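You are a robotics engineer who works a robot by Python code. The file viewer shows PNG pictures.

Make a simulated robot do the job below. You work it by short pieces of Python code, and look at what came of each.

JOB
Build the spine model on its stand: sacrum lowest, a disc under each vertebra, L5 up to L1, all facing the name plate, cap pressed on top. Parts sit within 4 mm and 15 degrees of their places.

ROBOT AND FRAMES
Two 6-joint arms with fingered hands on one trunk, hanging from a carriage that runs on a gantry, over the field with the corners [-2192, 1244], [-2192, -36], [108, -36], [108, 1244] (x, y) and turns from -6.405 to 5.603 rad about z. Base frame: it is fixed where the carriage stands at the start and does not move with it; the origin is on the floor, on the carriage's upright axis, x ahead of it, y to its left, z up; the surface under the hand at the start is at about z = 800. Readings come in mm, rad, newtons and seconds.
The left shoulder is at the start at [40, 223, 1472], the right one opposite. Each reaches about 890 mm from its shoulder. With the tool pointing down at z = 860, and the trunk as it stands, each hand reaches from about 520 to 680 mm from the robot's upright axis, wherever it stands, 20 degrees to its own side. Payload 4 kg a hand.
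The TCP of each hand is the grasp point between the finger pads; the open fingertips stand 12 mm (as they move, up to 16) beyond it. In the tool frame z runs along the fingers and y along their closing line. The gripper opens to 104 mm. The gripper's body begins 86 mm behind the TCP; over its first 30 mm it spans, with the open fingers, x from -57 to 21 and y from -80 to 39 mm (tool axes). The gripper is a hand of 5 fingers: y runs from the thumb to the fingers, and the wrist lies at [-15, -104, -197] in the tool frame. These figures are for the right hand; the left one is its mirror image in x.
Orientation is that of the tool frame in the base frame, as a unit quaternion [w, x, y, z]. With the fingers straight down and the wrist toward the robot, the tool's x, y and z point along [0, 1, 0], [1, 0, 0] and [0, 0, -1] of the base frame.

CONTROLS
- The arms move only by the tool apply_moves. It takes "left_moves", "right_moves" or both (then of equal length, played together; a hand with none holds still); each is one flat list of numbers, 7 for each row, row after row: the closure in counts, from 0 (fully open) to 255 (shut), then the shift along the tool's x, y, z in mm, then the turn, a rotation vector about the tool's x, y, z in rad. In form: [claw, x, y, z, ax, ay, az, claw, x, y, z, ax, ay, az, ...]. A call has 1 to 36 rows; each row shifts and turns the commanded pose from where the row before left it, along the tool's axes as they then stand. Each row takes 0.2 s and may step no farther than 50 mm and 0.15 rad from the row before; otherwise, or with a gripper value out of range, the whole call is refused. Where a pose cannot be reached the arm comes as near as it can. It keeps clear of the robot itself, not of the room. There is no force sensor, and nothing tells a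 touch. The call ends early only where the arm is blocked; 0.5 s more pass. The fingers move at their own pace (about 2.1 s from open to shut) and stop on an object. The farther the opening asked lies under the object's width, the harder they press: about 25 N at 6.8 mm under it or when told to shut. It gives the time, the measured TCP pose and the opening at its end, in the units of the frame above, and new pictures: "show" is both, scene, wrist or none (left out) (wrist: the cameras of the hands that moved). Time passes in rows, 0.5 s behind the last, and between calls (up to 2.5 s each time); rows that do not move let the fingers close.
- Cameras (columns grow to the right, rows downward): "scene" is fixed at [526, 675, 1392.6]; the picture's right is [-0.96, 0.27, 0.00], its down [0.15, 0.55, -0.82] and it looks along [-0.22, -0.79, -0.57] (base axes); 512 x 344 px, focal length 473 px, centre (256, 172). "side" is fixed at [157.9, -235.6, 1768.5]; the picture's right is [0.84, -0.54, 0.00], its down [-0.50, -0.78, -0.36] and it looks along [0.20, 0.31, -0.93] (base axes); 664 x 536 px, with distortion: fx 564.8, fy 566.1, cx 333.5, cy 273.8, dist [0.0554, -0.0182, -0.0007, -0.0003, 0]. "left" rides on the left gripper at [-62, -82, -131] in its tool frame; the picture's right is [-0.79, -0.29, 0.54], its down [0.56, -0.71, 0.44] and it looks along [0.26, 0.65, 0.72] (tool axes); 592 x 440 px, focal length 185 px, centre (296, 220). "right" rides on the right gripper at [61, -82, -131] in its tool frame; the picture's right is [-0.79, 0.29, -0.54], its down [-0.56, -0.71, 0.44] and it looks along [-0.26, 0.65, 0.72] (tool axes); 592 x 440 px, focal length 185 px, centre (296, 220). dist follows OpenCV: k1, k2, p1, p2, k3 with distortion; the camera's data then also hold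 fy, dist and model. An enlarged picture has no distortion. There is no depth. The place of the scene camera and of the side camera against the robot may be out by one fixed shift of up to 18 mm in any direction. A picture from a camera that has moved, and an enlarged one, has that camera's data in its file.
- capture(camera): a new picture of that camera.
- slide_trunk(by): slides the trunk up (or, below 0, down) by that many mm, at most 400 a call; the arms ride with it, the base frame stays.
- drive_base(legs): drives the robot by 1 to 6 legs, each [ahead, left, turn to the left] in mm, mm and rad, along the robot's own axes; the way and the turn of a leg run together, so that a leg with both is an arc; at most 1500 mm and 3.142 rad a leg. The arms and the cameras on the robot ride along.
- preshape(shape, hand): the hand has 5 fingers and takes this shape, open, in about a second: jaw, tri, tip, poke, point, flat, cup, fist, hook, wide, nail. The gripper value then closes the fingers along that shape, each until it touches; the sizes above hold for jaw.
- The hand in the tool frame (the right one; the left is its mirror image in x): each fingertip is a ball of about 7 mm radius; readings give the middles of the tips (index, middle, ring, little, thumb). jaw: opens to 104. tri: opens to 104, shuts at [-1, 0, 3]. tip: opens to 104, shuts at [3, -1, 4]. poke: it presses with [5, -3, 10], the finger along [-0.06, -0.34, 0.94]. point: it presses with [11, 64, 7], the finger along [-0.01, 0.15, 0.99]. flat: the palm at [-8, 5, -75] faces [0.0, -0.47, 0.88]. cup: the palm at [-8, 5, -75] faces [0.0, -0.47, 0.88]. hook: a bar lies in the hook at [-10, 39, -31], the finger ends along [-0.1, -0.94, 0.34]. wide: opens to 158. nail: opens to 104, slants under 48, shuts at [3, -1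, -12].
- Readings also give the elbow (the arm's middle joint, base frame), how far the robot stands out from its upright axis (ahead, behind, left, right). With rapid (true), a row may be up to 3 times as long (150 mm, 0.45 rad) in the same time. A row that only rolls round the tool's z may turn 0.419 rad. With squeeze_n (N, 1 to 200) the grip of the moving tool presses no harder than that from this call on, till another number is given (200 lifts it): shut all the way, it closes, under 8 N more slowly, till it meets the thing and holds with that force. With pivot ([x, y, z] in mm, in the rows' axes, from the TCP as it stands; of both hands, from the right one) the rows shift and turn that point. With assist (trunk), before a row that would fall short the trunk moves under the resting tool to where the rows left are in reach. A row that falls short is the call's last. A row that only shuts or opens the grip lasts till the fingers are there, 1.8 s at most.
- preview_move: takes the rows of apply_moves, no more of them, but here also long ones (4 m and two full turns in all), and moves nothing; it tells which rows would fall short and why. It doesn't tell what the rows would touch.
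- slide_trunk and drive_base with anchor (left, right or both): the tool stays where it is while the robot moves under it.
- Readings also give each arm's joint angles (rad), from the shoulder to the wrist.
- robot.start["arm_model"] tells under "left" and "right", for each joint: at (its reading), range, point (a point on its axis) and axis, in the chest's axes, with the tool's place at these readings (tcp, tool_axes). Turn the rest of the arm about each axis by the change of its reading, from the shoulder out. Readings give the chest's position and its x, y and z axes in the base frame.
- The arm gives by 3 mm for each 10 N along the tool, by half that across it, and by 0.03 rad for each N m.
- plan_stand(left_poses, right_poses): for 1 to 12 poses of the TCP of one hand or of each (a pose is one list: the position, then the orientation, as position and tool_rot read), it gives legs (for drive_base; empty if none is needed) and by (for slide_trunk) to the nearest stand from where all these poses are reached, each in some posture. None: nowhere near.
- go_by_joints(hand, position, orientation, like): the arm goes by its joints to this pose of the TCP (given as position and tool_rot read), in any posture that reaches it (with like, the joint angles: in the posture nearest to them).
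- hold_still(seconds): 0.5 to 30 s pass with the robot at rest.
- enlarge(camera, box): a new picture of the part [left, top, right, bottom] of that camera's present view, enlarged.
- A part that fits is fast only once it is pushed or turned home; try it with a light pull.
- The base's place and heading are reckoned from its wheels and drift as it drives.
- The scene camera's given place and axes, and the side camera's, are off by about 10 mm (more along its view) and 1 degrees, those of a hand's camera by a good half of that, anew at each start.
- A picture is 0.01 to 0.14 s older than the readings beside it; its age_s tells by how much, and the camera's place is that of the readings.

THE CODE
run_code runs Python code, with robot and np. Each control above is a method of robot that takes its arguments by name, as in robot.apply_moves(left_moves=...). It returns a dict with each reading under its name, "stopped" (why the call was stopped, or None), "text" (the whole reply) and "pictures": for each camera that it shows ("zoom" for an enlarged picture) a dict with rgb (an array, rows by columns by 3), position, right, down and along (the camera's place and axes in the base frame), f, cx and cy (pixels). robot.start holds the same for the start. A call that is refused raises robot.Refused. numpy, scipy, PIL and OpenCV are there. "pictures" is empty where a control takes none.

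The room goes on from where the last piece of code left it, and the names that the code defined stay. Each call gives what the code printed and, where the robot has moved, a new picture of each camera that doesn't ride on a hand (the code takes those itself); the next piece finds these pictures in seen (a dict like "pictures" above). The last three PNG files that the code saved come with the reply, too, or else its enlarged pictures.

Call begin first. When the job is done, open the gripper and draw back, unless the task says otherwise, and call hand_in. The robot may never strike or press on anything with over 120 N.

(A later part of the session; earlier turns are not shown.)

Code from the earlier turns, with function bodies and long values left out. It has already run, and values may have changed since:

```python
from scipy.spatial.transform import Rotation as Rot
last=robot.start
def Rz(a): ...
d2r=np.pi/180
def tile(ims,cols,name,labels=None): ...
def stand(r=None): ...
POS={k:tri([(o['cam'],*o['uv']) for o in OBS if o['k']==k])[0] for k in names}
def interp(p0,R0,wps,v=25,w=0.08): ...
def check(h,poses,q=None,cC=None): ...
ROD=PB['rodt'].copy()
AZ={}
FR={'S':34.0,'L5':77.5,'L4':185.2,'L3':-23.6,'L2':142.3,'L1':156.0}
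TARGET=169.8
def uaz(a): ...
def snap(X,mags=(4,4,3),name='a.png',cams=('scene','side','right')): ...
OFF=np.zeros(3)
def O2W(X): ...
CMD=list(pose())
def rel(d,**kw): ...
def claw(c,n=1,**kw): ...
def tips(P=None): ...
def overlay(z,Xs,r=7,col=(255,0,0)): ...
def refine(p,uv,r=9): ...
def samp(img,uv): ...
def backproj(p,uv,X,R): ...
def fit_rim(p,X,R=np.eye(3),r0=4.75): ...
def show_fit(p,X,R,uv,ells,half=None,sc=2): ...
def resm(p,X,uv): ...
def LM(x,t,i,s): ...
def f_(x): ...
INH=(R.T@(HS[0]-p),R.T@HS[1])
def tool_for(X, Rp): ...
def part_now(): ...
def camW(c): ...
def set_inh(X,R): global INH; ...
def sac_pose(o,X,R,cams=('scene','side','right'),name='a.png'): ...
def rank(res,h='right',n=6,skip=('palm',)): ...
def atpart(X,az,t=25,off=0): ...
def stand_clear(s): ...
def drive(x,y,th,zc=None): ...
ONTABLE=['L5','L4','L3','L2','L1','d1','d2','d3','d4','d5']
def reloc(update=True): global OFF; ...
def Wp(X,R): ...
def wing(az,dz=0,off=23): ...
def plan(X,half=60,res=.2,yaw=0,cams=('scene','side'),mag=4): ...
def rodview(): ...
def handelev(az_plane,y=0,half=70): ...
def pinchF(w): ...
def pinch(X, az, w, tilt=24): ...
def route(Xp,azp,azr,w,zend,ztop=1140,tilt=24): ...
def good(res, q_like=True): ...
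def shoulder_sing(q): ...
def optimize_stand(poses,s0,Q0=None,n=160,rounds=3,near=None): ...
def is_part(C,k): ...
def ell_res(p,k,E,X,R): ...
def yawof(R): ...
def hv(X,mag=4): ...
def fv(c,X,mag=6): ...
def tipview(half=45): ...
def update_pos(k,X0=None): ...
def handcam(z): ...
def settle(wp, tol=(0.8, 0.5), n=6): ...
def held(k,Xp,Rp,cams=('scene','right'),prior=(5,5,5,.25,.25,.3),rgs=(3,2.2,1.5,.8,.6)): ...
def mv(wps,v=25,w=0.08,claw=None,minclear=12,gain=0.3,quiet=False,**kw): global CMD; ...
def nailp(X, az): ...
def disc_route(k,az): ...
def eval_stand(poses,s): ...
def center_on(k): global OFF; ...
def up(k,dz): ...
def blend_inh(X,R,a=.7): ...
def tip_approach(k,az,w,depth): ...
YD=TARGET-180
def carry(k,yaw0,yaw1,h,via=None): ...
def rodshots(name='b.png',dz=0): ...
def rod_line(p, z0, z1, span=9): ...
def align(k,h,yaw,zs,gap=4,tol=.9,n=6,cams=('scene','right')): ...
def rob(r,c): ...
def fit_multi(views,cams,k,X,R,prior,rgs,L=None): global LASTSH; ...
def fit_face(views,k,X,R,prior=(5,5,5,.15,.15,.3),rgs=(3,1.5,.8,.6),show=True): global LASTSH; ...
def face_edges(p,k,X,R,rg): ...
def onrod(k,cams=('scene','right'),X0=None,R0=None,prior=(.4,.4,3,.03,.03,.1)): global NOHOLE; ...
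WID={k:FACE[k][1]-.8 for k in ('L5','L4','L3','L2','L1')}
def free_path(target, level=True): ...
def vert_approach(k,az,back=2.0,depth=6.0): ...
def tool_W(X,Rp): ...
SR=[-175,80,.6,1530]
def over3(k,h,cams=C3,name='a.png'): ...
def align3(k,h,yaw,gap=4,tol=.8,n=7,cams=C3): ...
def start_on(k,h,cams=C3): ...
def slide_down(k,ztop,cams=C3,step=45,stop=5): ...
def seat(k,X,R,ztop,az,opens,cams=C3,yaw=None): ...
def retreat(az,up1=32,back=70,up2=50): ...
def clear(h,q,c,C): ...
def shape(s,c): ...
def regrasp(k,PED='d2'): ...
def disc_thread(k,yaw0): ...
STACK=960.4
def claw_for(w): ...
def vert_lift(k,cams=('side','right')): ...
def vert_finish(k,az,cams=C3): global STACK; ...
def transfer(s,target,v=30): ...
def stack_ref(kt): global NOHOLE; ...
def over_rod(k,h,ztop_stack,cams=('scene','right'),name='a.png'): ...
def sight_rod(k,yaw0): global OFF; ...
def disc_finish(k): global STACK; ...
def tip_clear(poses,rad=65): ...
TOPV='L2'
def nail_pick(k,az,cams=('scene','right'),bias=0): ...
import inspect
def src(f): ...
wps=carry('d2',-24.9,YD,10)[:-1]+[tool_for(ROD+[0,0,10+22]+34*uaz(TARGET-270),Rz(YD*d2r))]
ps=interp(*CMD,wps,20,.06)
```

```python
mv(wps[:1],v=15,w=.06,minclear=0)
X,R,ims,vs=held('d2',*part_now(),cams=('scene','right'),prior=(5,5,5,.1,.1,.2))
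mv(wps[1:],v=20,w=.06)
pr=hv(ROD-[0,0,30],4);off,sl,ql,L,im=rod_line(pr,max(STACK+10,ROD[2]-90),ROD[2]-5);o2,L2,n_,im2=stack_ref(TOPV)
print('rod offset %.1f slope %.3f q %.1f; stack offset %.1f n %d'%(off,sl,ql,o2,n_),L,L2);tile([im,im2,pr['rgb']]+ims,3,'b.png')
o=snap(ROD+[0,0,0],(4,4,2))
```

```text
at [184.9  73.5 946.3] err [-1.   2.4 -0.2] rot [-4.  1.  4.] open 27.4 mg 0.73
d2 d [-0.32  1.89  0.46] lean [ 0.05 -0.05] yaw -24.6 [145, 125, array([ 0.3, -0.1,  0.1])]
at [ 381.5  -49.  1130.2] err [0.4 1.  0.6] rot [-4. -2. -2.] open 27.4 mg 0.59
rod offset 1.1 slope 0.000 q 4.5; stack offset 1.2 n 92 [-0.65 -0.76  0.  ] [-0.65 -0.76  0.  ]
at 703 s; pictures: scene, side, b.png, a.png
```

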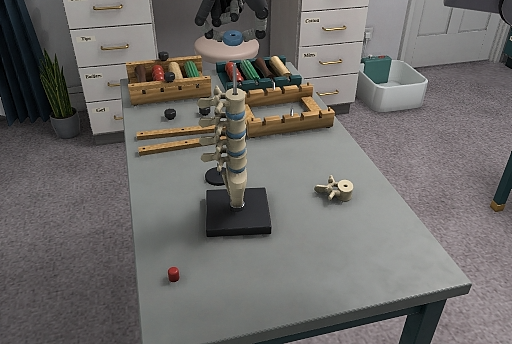

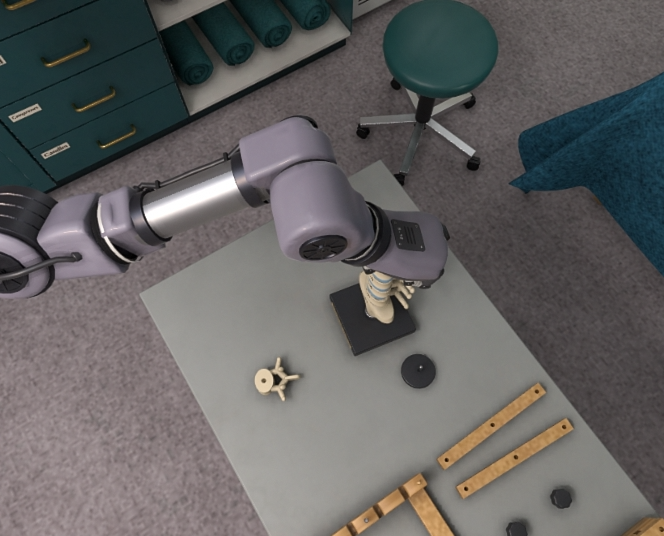

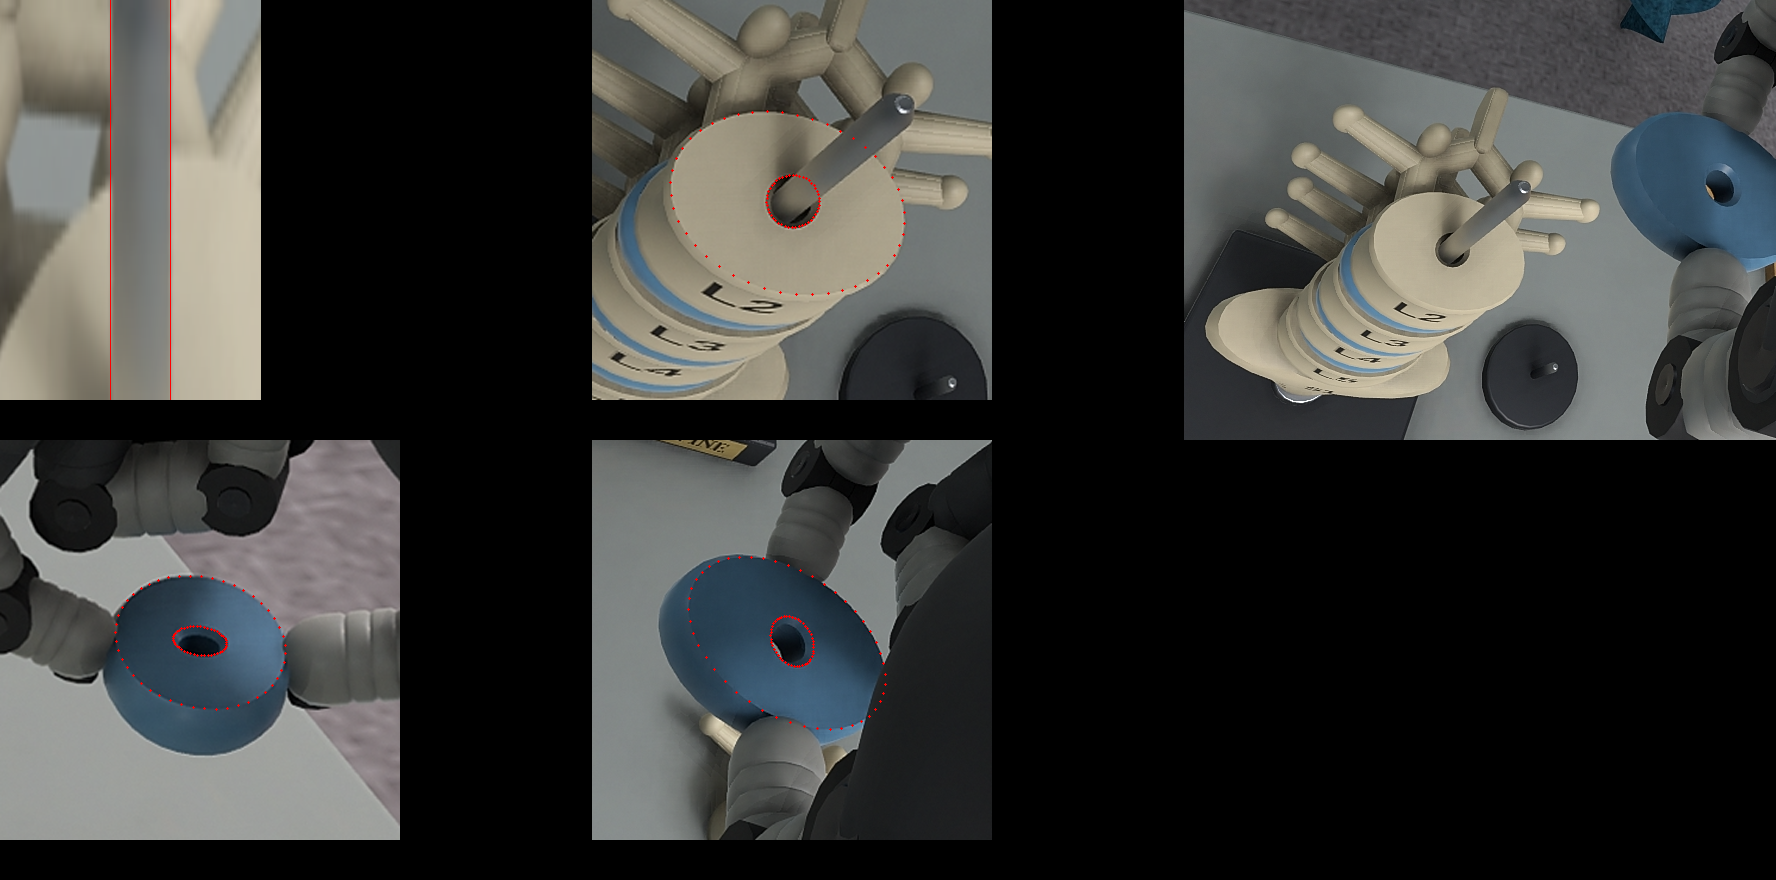

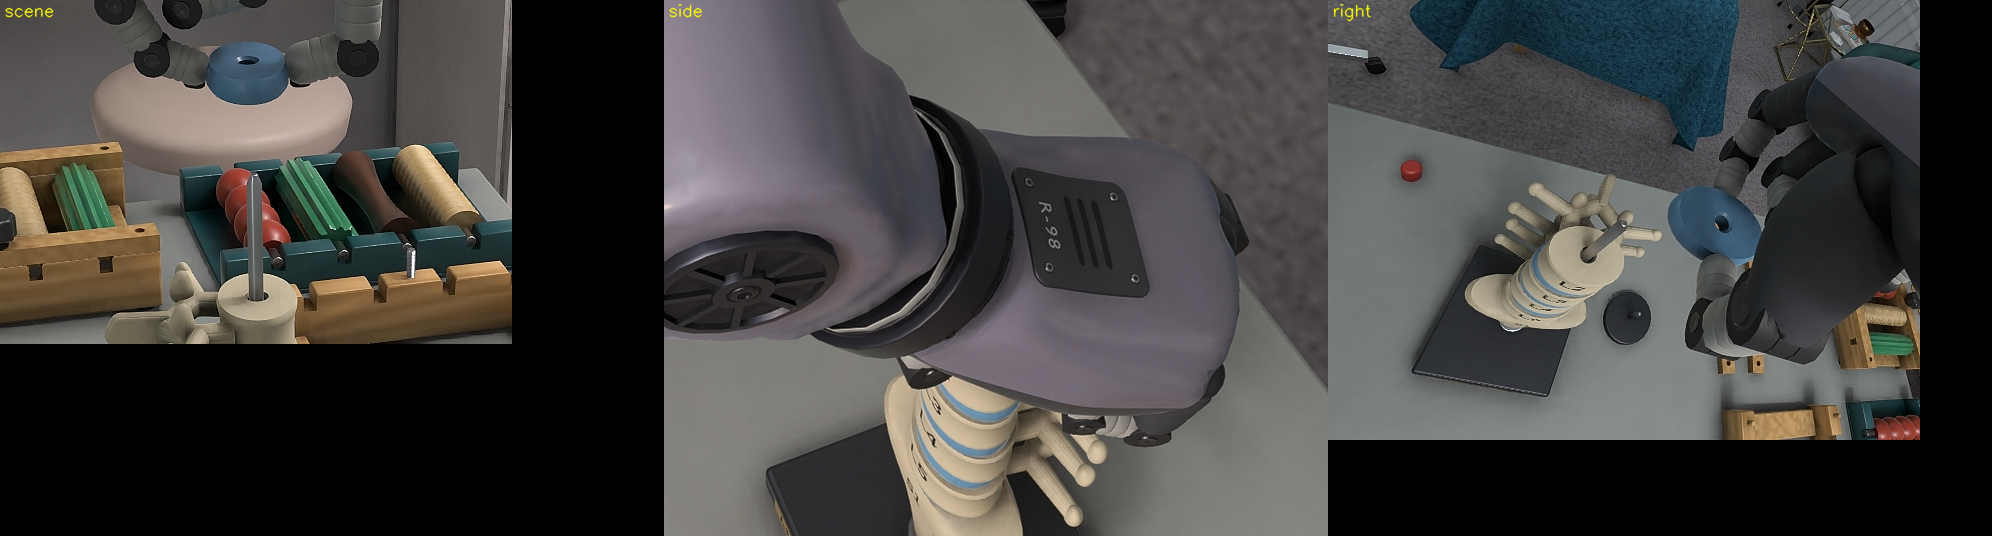

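```python
OFF[:2]+=(off*L)[:2]
mv([tool_for(ROD+[0,0,10+22],Rz(YD*d2r)),tool_for(ROD+[0,0,10+10],Rz(YD*d2r))],v=8,minclear=-15)
print(align('d2',10,YD,STACK))
o=snap(ROD+[0,0,0],(6,4,4),name='b.png')
```

```text
at [ 385.9  -17.5 1118.9] err [-0.5 -0.2  1.3] rot [-5.  0. -2.] open 27.4 mg 0.72
d2 bottom-rod [-0.53  0.48 11.56] lean [0.2 0.2] yaw -10.2 [133, 119] | ref -0.3 n 93
d2 bottom-rod [-0.13  0.38  4.06] lean [-0.1  0.2] yaw -10.5 [146, 125] | ref 0.9 n 90
True
at 706 s; pictures: scene, side, a.png, b.png
```

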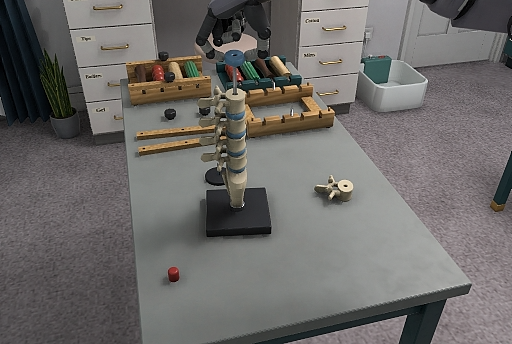

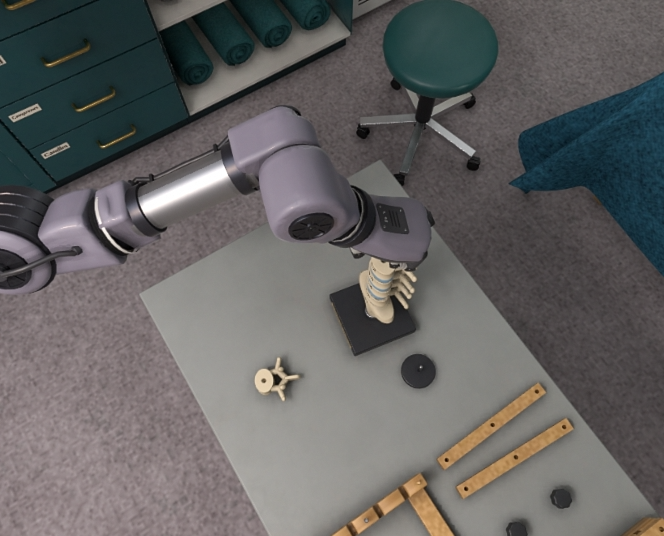

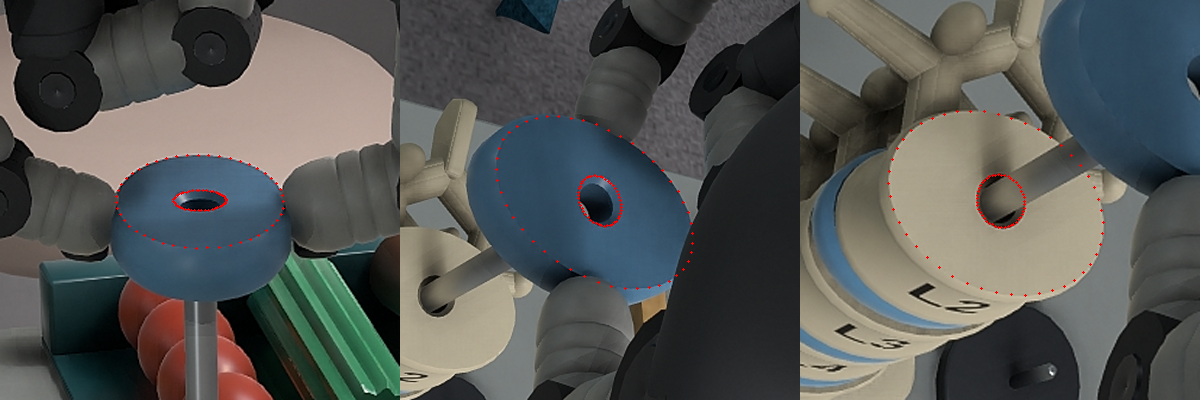

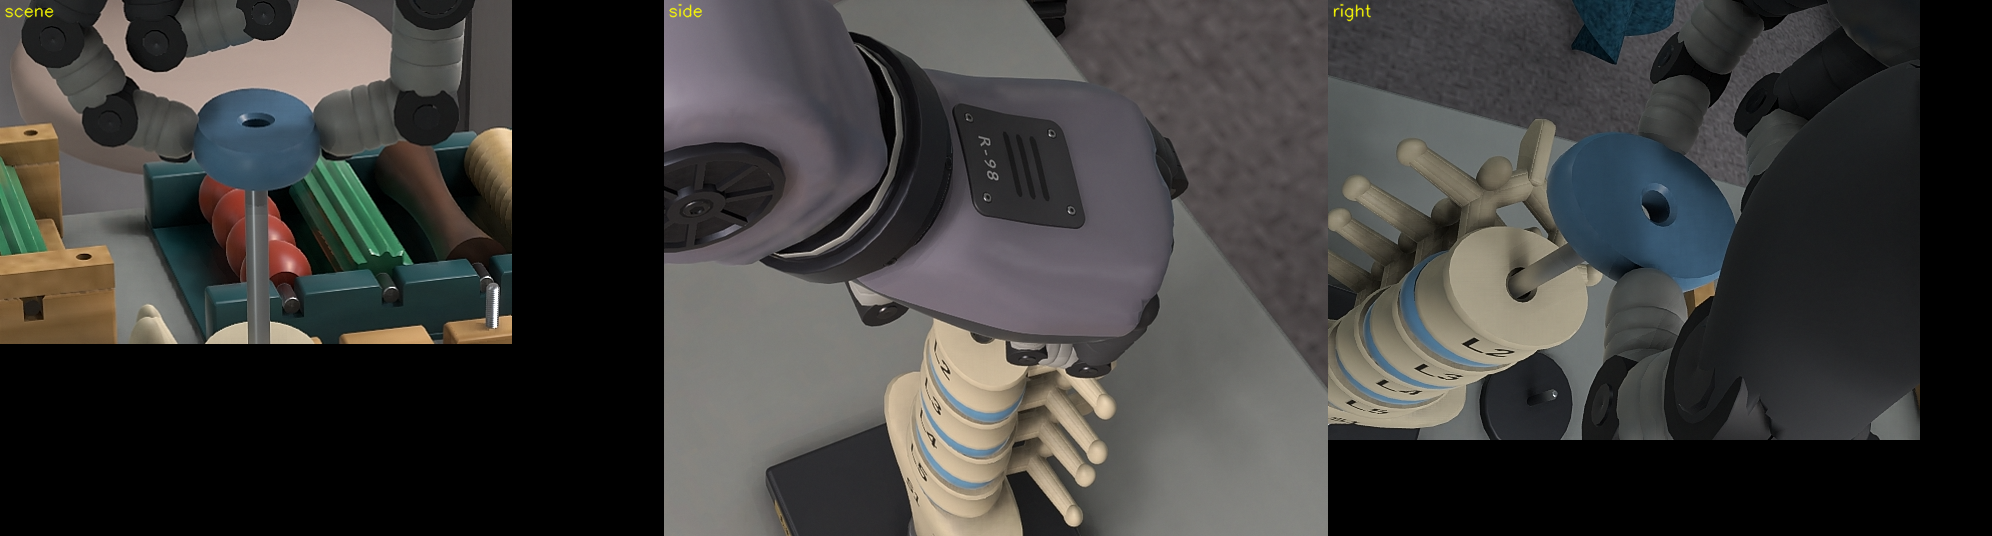

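```python
k='d2'
rel([0,0,-9.5],v=2,gain=0,minclear=-25,quiet=True)
X,R,e=over_rod(k,10,STACK)
assert e[2]<-2 and np.hypot(*R[:2,2])<5*d2r
rel([0,0,-14],v=3,gain=0,minclear=-25,quiet=True)
X,R,im0=onrod(k);assert abs(X[2]-part_now()[0][2])<2.5 and np.hypot(*R[:2,2])<5*d2r
rel([0,0,-14],v=3,gain=0,minclear=-35,quiet=True)
X,R,im1=onrod(k)
tile(im0+im1,4,'a.png')
o=snap(ROD+[0,0,-25],(6,4,3),name='b.png')
```

```text
d2 bottom-rod [ 0.01  0.4  -5.89] lean [0.3 0. ] yaw -10.0 [137, 125] | ref 0.4 n 85
d2 top z 1100.3 (expected 1101.7) xy [-0.22  0.09] lean [-0.   0.3] yaw -10.6 [83, 74, array([-0.3,  0.9, -1. ])]
d2 top z 1087.3 (expected 1087.7) xy [ 0.04 -0.02] lean [-0.3  0.3] yaw -10.3 [68, 67, array([ 0. ,  0.1, -1. ])]
at 710 s; pictures: scene, side, a.png, b.png
```

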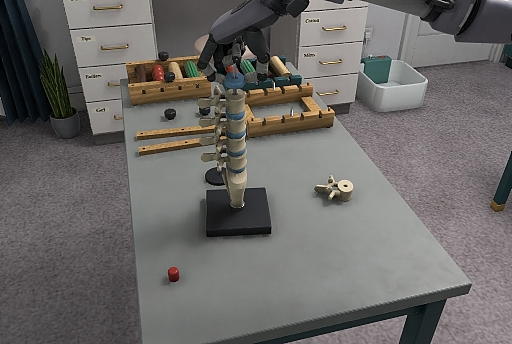

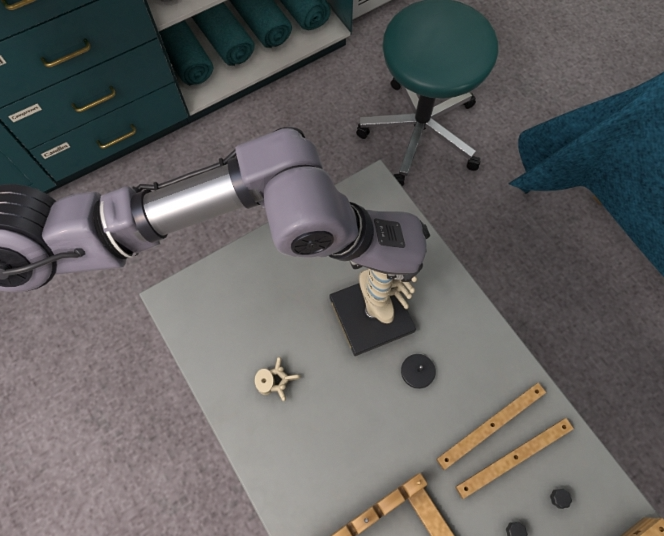

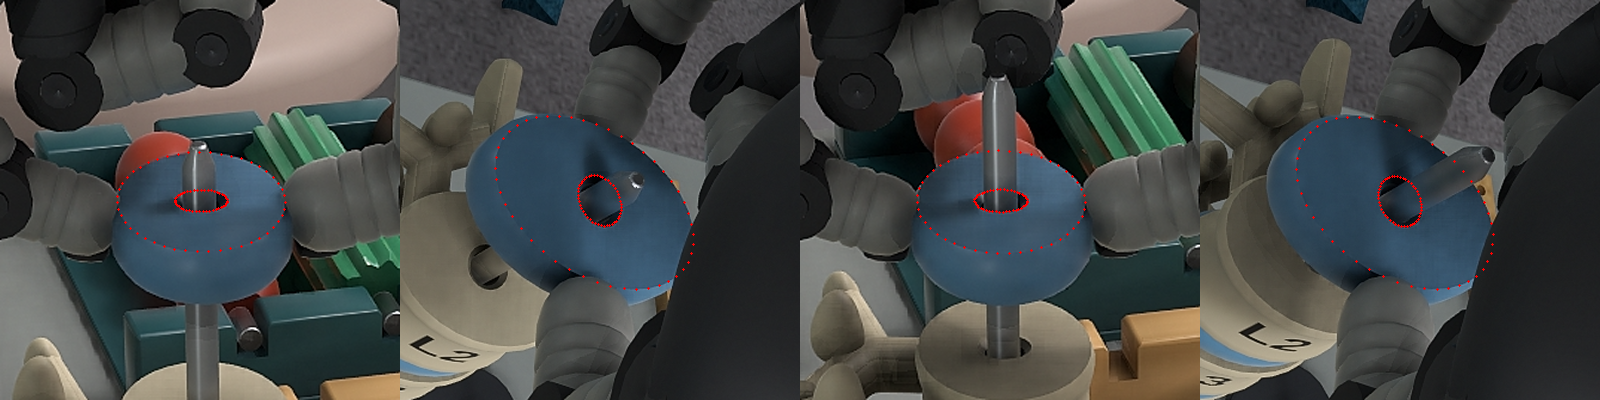

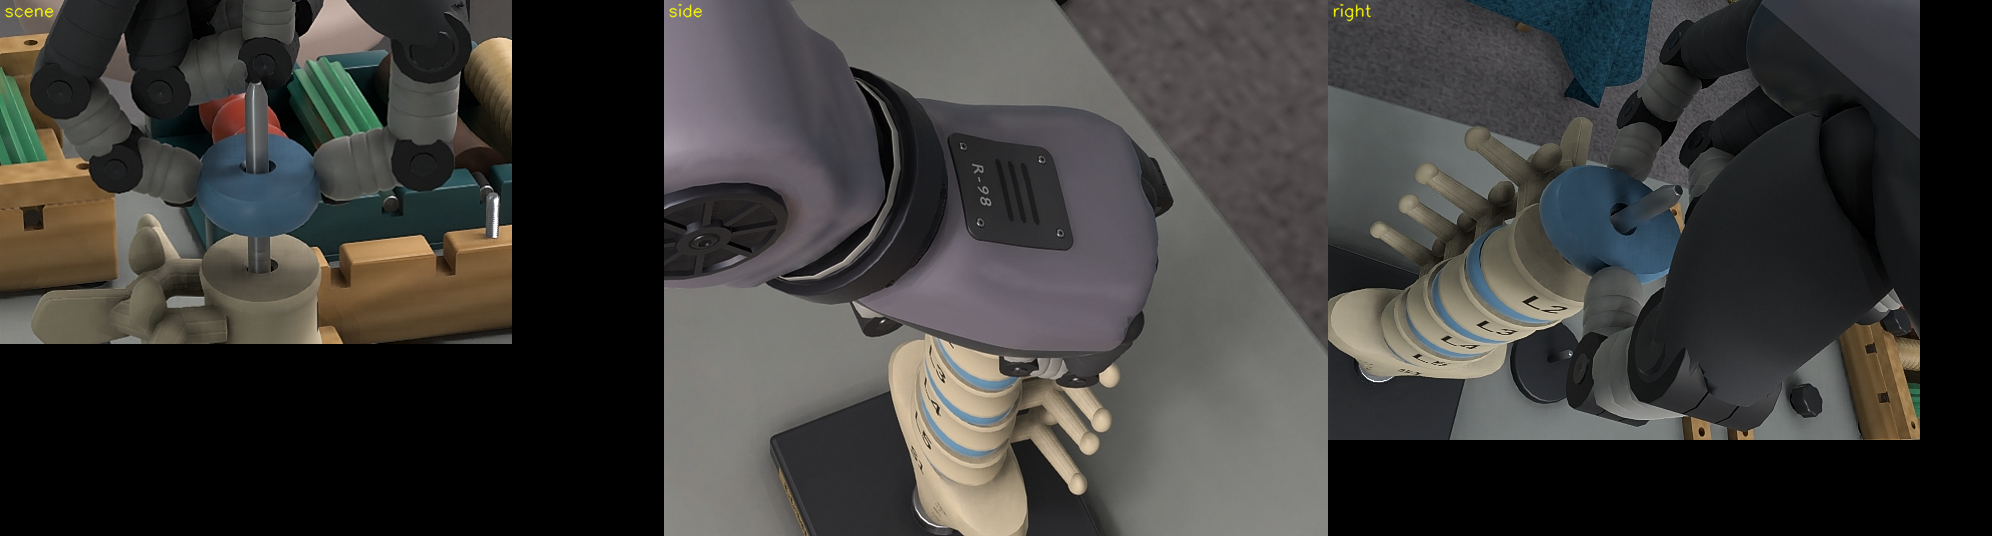

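```python
rel([0,0,-13],v=3,gain=0,minclear=-50)
X,R,im1=onrod(k)
o=snap(ROD+[10,0,-35],(6,4,4),name='b.png')
```

```text
at [ 387.4  -18.2 1059.4] err [ 0.8 -0.5 -1. ] rot [-4.  3. -2.] open 27.3 mg 0.87
d2 top z 1073.4 (expected 1074.7) xy [ 0.67 -0.23] lean [-0.1  0.1] yaw -10.1 [79, 74, array([-0. , -1.4,  0.3])]
at 711 s; pictures: scene, side, b.png
```

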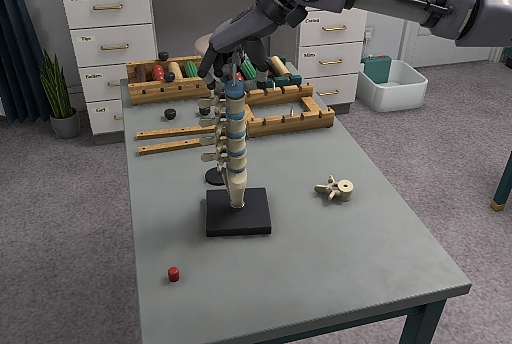

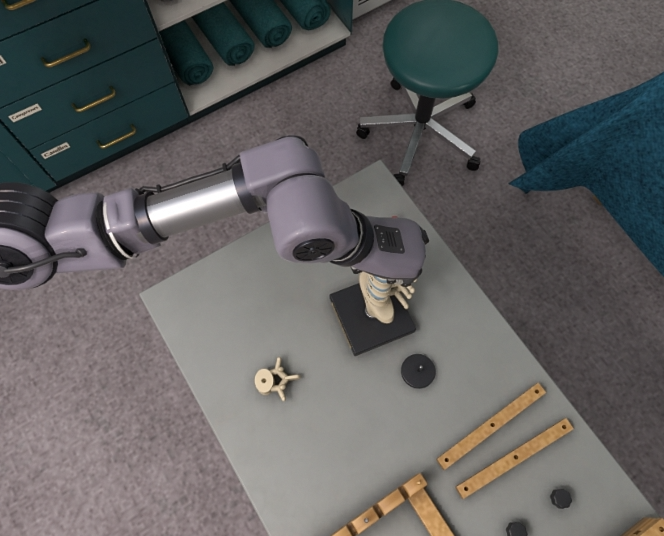

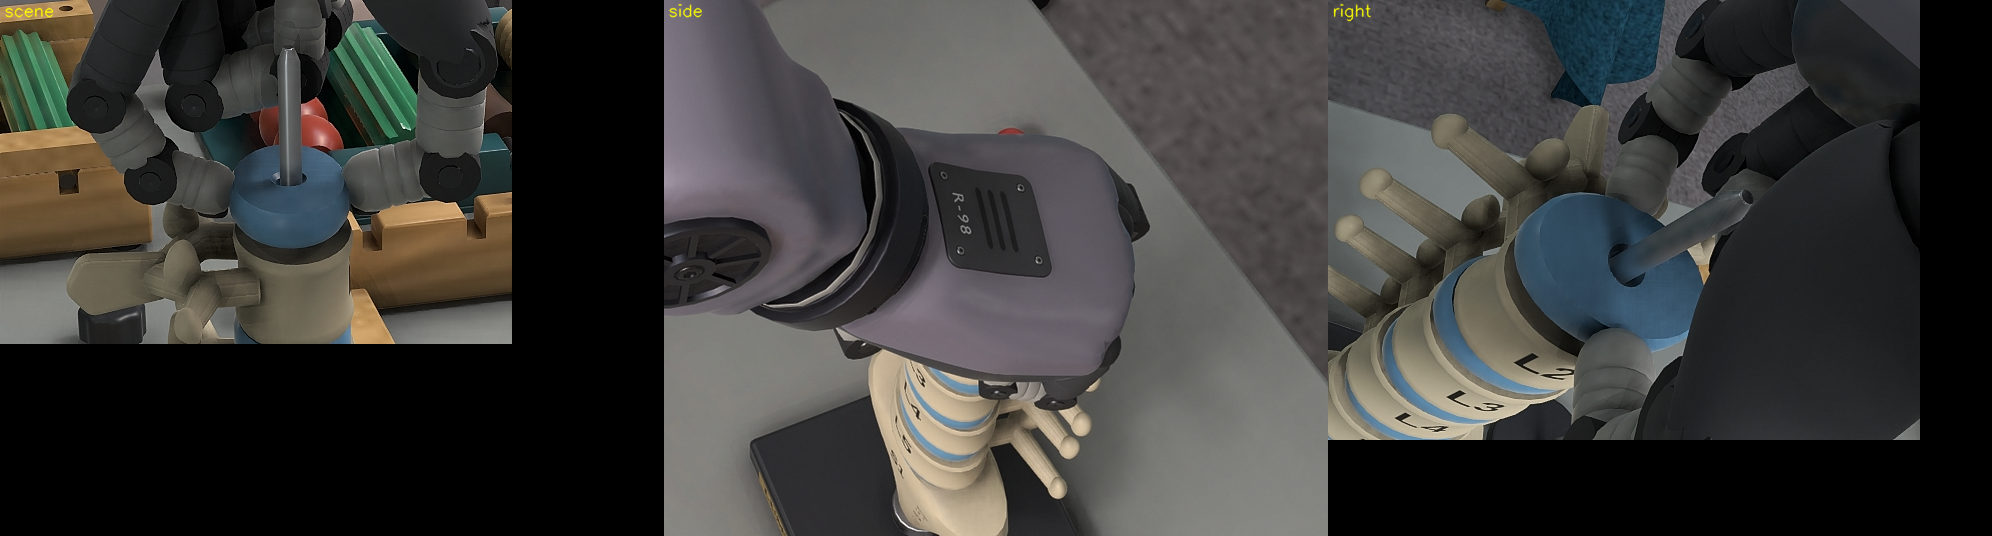

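```python
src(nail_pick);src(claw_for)
rel([0,0,-5.4],v=2,gain=0,minclear=-55)
X,R,im1=onrod(k);print(last['right_fingertips'])
o=snap(ROD+[10,0,-35],(6,4,4),name='b.png')
```

```text
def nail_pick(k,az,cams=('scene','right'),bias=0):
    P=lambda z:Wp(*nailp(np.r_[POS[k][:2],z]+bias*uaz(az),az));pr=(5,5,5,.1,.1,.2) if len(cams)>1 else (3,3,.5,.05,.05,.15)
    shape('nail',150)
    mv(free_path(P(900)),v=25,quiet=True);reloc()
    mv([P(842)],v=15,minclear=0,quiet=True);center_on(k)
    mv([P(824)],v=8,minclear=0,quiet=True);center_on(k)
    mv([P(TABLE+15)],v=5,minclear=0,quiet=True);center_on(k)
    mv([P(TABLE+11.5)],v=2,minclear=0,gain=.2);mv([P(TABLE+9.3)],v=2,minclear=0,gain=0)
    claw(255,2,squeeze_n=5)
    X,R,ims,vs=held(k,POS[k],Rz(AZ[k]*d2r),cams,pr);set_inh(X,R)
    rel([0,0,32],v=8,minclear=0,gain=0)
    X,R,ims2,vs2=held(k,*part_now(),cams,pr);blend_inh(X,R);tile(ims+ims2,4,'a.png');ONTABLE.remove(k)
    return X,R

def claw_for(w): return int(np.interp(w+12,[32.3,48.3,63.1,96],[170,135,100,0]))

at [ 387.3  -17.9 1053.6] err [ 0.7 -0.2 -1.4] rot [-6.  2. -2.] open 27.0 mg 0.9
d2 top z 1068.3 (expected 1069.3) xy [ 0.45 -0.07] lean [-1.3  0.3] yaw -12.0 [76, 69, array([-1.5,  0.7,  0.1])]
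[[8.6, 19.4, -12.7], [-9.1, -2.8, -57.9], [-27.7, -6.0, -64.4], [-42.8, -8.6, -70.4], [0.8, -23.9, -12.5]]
at 712 s; pictures: scene, side, b.png
```

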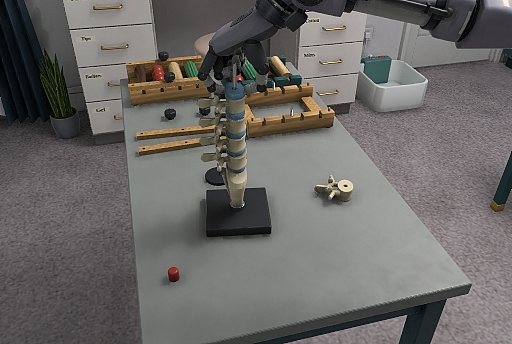

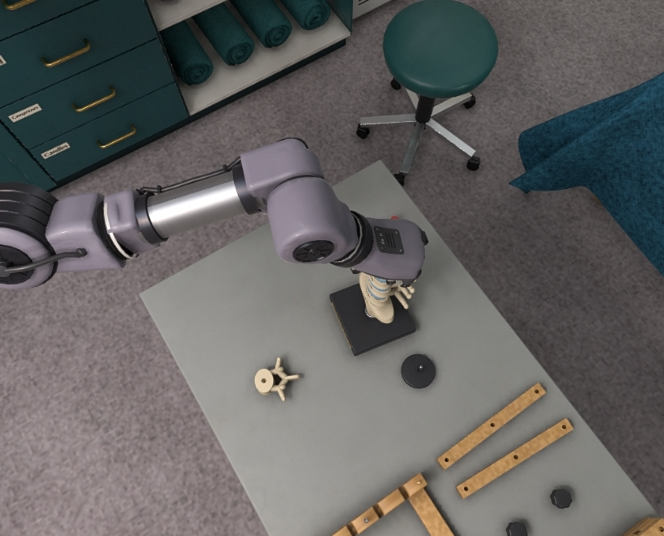

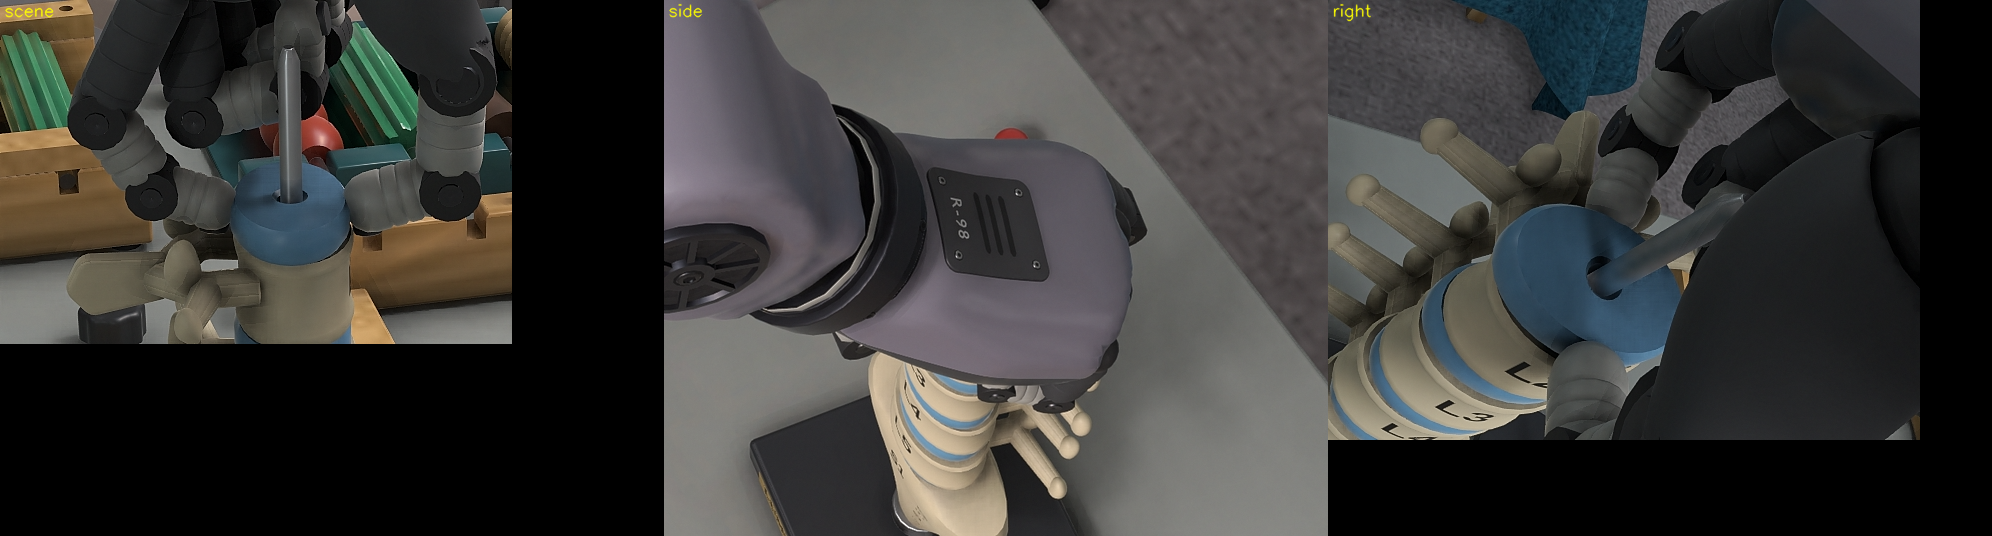

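```python
claw(175);claw(163)
rel([0,0,14],v=4,gain=0,minclear=-55,quiet=True)
o=snap(ROD+[10,0,-35],(6,4,4),name='b.png')
claw(150)
rel([0,0,75],v=10,gain=0,minclear=-55)
X,R,im3=onrod('d2',cams=('scene','right'),X0=[*ROD[:2],STACK+10],R0=Rz(YD*d2r))
X2,R2,im4=onrod('L2',cams=('scene','right'),X0=[*ROD[:2],STACK],R0=Rz(TARGET*d2r))
tile(im3+im4,4,'a.png')
```

```text
open 32.2 [[7.8, 22.7, -11.0], [-10.2, -3.5, -55.2], [-27.3, -4.8, -63.3], [-42.9, -8.3, -69.3], [1.0, -27.2, -12.2]]
open 36.5 [[8.2, 24.5, -10.9], [-10.0, -4.4, -47.8], [-27.0, -7.2, -55.9], [-42.1, -10.0, -62.5], [0.5, -26.3, -13.1]]
open 40.9 [[7.1, 27.2, -11.3], [-10.0, -4.4, -47.8], [-27.0, -7.2, -55.9], [-42.1, -10.0, -62.5], [1.4, -29.2, -12.9]]
at [ 388.6  -16.9 1142.9] err [ 2.   0.8 -1.1] rot [-6.  2. -2.] open 40.5 mg 0.69
d2 top z 1067.9 (expected 1068.4) xy [ 0.63 -0.11] lean [0.2 0. ] yaw -11.4 [90, 82, array([-2.1,  0.4,  0.6])]
L2 top z 1058.4 (expected 1058.4) xy [0. 0.] lean [0. 0.] yaw 169.8 [0, 0, array([0., 0., 0.])]
at 718 s; pictures: scene, side, b.png, a.png
```

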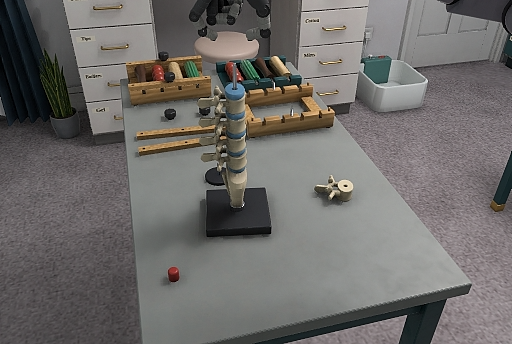

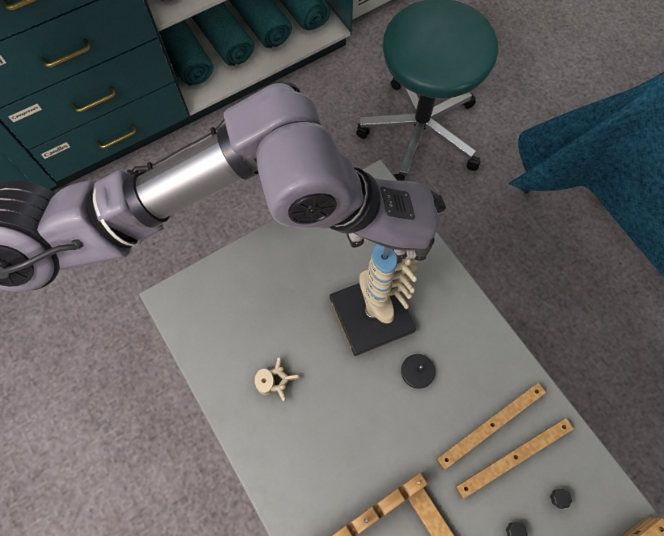

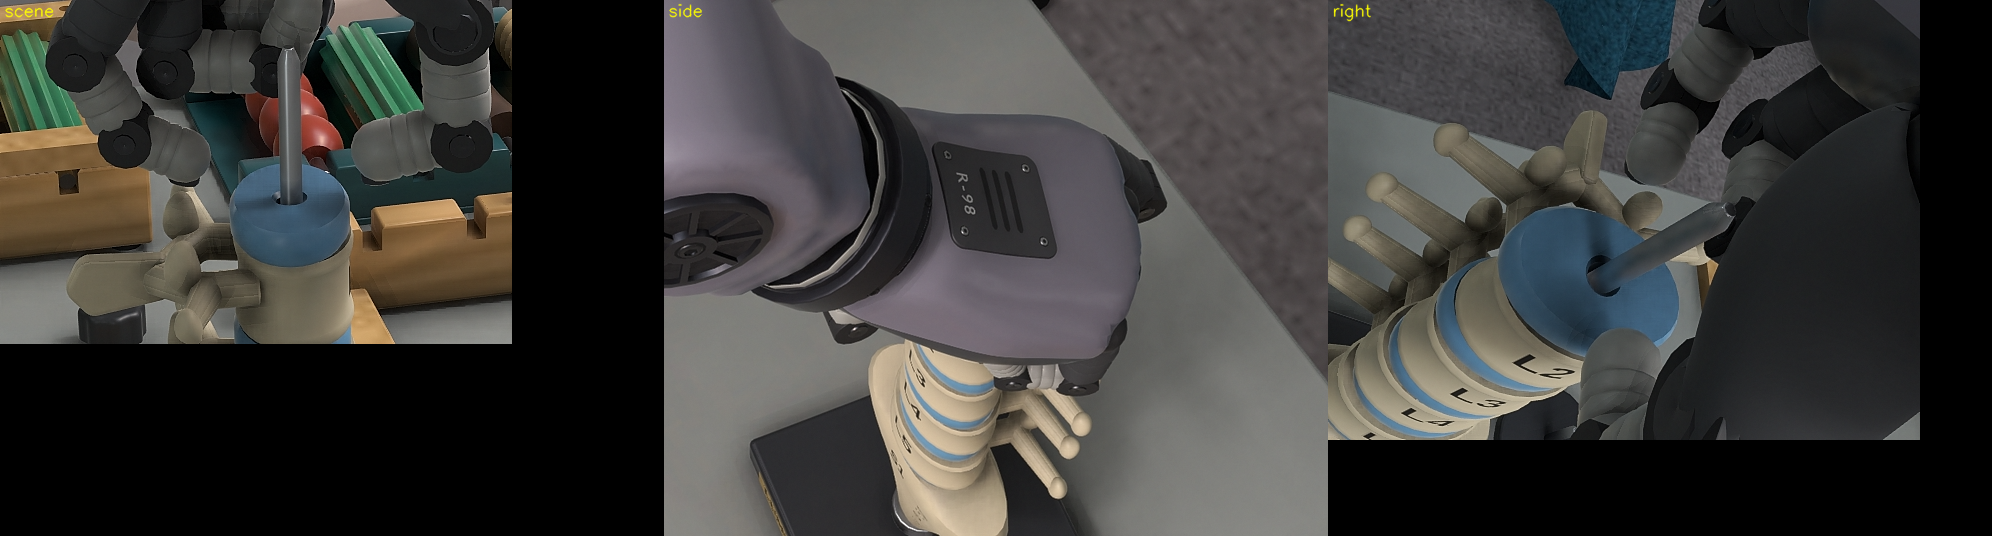

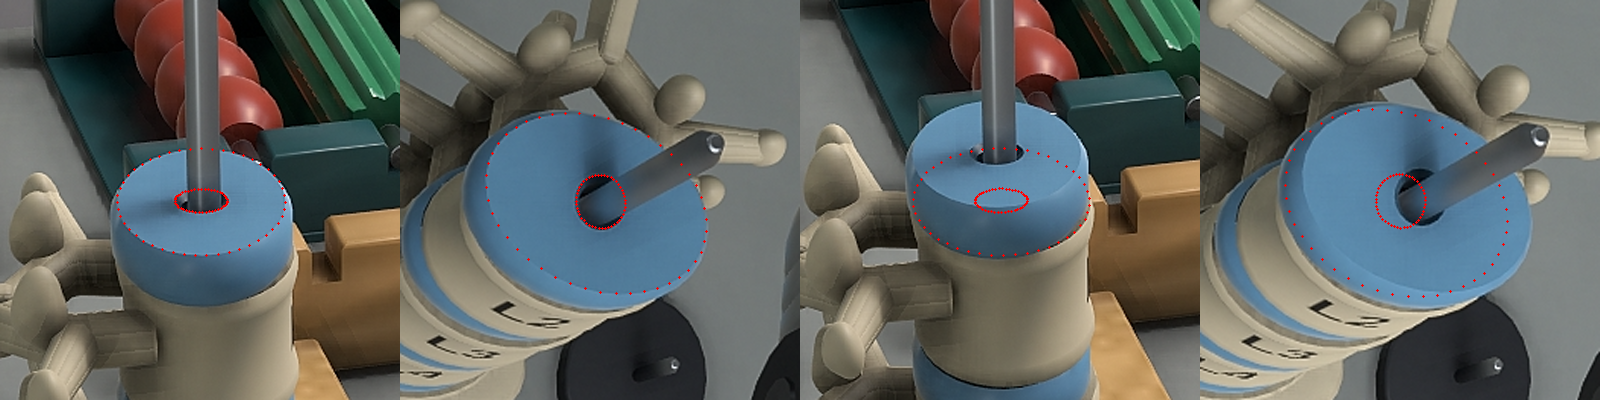

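```python
STACK=1068.2
print(POS['L1'],FR['L1'],AZ['L1'],WID['L1'],ONTABLE)
AZP=FR['L1']-180
a,b,c=route(up('L1',-6),AZP,YD,WID['L1'],1090)
for s0 in ([-340,346,.18,1425],[-300,150,.3,1430],[-350,50,.5,1430]):
    best=optimize_stand(a,s0)
print(eval_stand(c,SR))
```

```text
[161.77 -16.29 824.77] 156.0 -23.990219116210938 39.300000000000004 ['L1']
stand [-284.78  255.93    0.27 1434.5 ] score 0.69 margin 0.69 clear 72 sv 0.30 [ 0.07  0.54  1.19  1.3  -1.3  -0.99] [-0.17  0.99  1.83  1.62 -1.21 -0.51]
stand [-416.55  103.45    0.55 1391.07] score 0.74 margin 0.74 clear 72 sv 0.30 [ 0.15  0.58  1.21  1.29 -1.2  -0.7 ] [-0.01  0.98  1.77  1.52 -1.18 -0.23]
stand [-393.68  127.59    0.48 1400.92] score 0.73 margin 0.73 clear 72 sv 0.33 [ 0.16  0.54  1.2   1.26 -1.23 -0.75] [ 0.01  0.91  1.78  1.48 -1.25 -0.26]
(np.float64(0.66), 145, np.float64(0.36))
at 718 s; pictures: none, as the robot has not moved
```

```python
SL1=[-394,128,.48,1401]
rel([0,0,30],v=15,minclear=0,quiet=True)
transfer(SL1,pinch(up('L1',190),AZP,39))
shape('tip',claw_for(WID['L1']))
mv(free_path(Wp(*pinch(up('L1',80),AZP,39))))
ims=center_on('L1')
o=snap(POS['L1'],(6,6,4),name='b.png');tile(ims,3,'a.png')
```

```text
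stand [-400.    125.1     0.46 1401.  ] clear 138 tcp [ 159.8  -29.1 1018.4]
no landmark
open 53.1 [[8.5, 32.0, 4.8], [-10.0, -4.4, -47.8], [-27.0, -7.2, -55.9], [-42.5, -10.6, -61.9], [-0.9, -34.8, 3.4]]
at [166.3 -17.  905.6] err [-0.9  0.8 -0.6] rot [-1.  7.  3.] open 52.5 mg 0.7
L1 seen at [-0.97 -0.05  0.  ] yaw -0.6 [73]
at 733 s; pictures: scene, side, b.png, a.png
```

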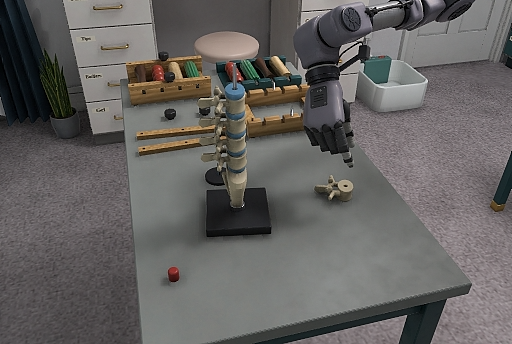

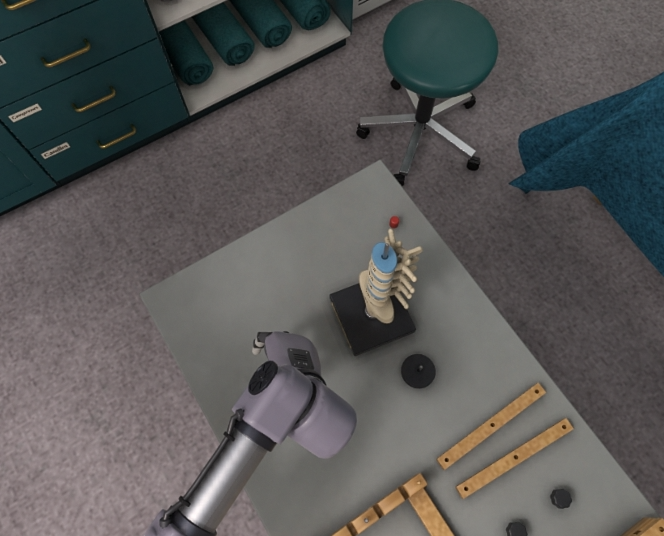

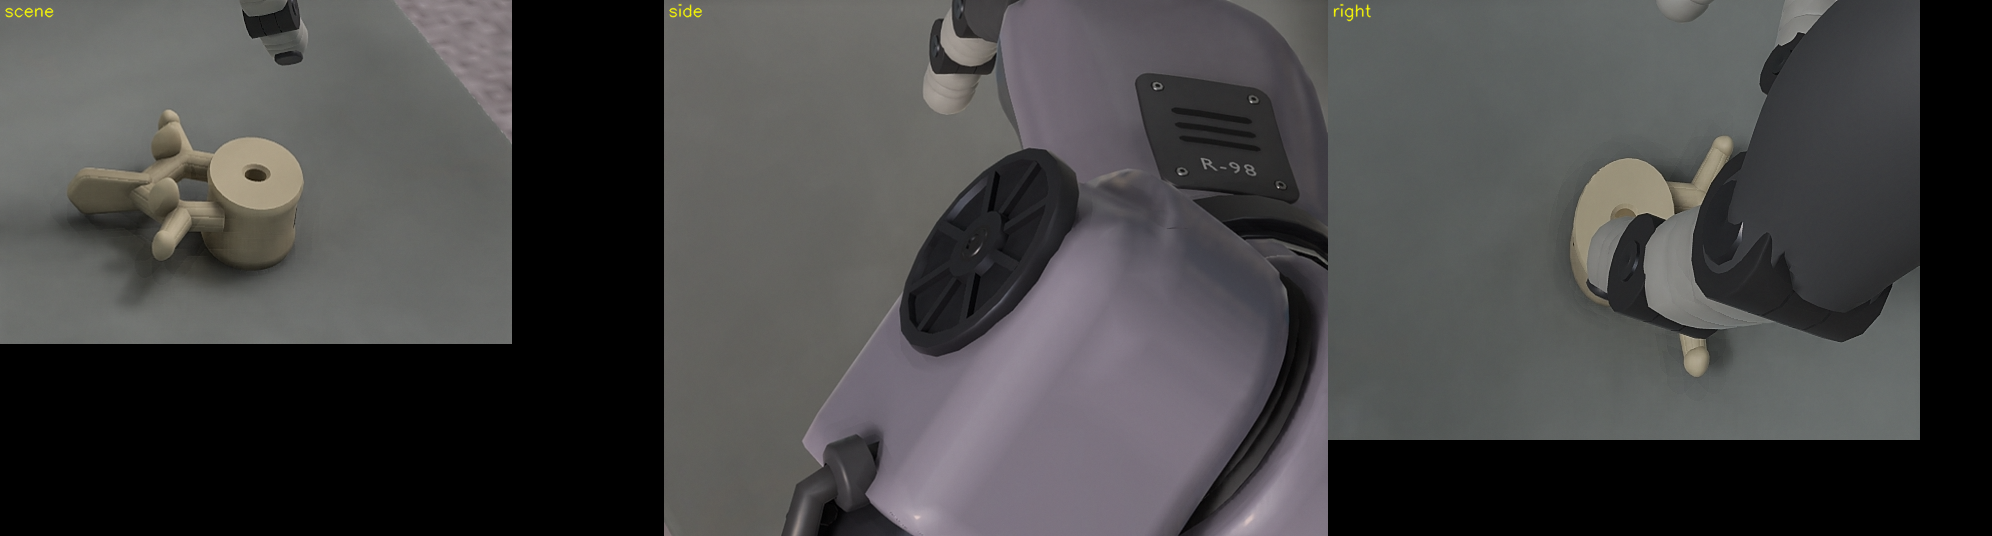

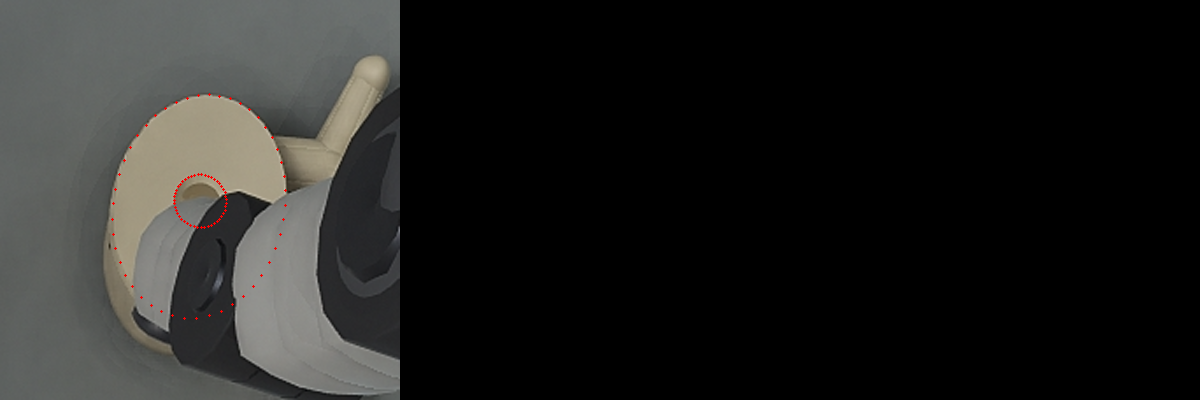

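```python
ims=vert_approach('L1',AZP);tile(ims,3,'a.png')
o=snap(POS['L1'],(6,6,4),name='b.png')
```

```text
at [171.  -17.9 854.8] err [ 2.8  0.8 -1.4] rot [-1.  1. -1.] open 52.5 mg 0.7
L1 seen at [ 0.52 -0.9   0.  ] yaw -0.2 [113]
at [169.6 -20.1 838.8] err [ 1.  -0.7  0.6] rot [-1.  1. -1.] open 52.5 mg 0.73
L1 seen at [0.19 1.47 0.  ] yaw 0.7 [123]
at [168.  -18.7 819.4] err [-0.8 -0.5 -0.8] rot [-2. -1. -1.] open 52.5 mg 0.74
L1 seen at [0.64 0.2  0.  ] yaw 0.6 [136]
settled 3 [ 0.1 -0.7  1.4]
at 739 s; pictures: scene, side, a.png, b.png
```

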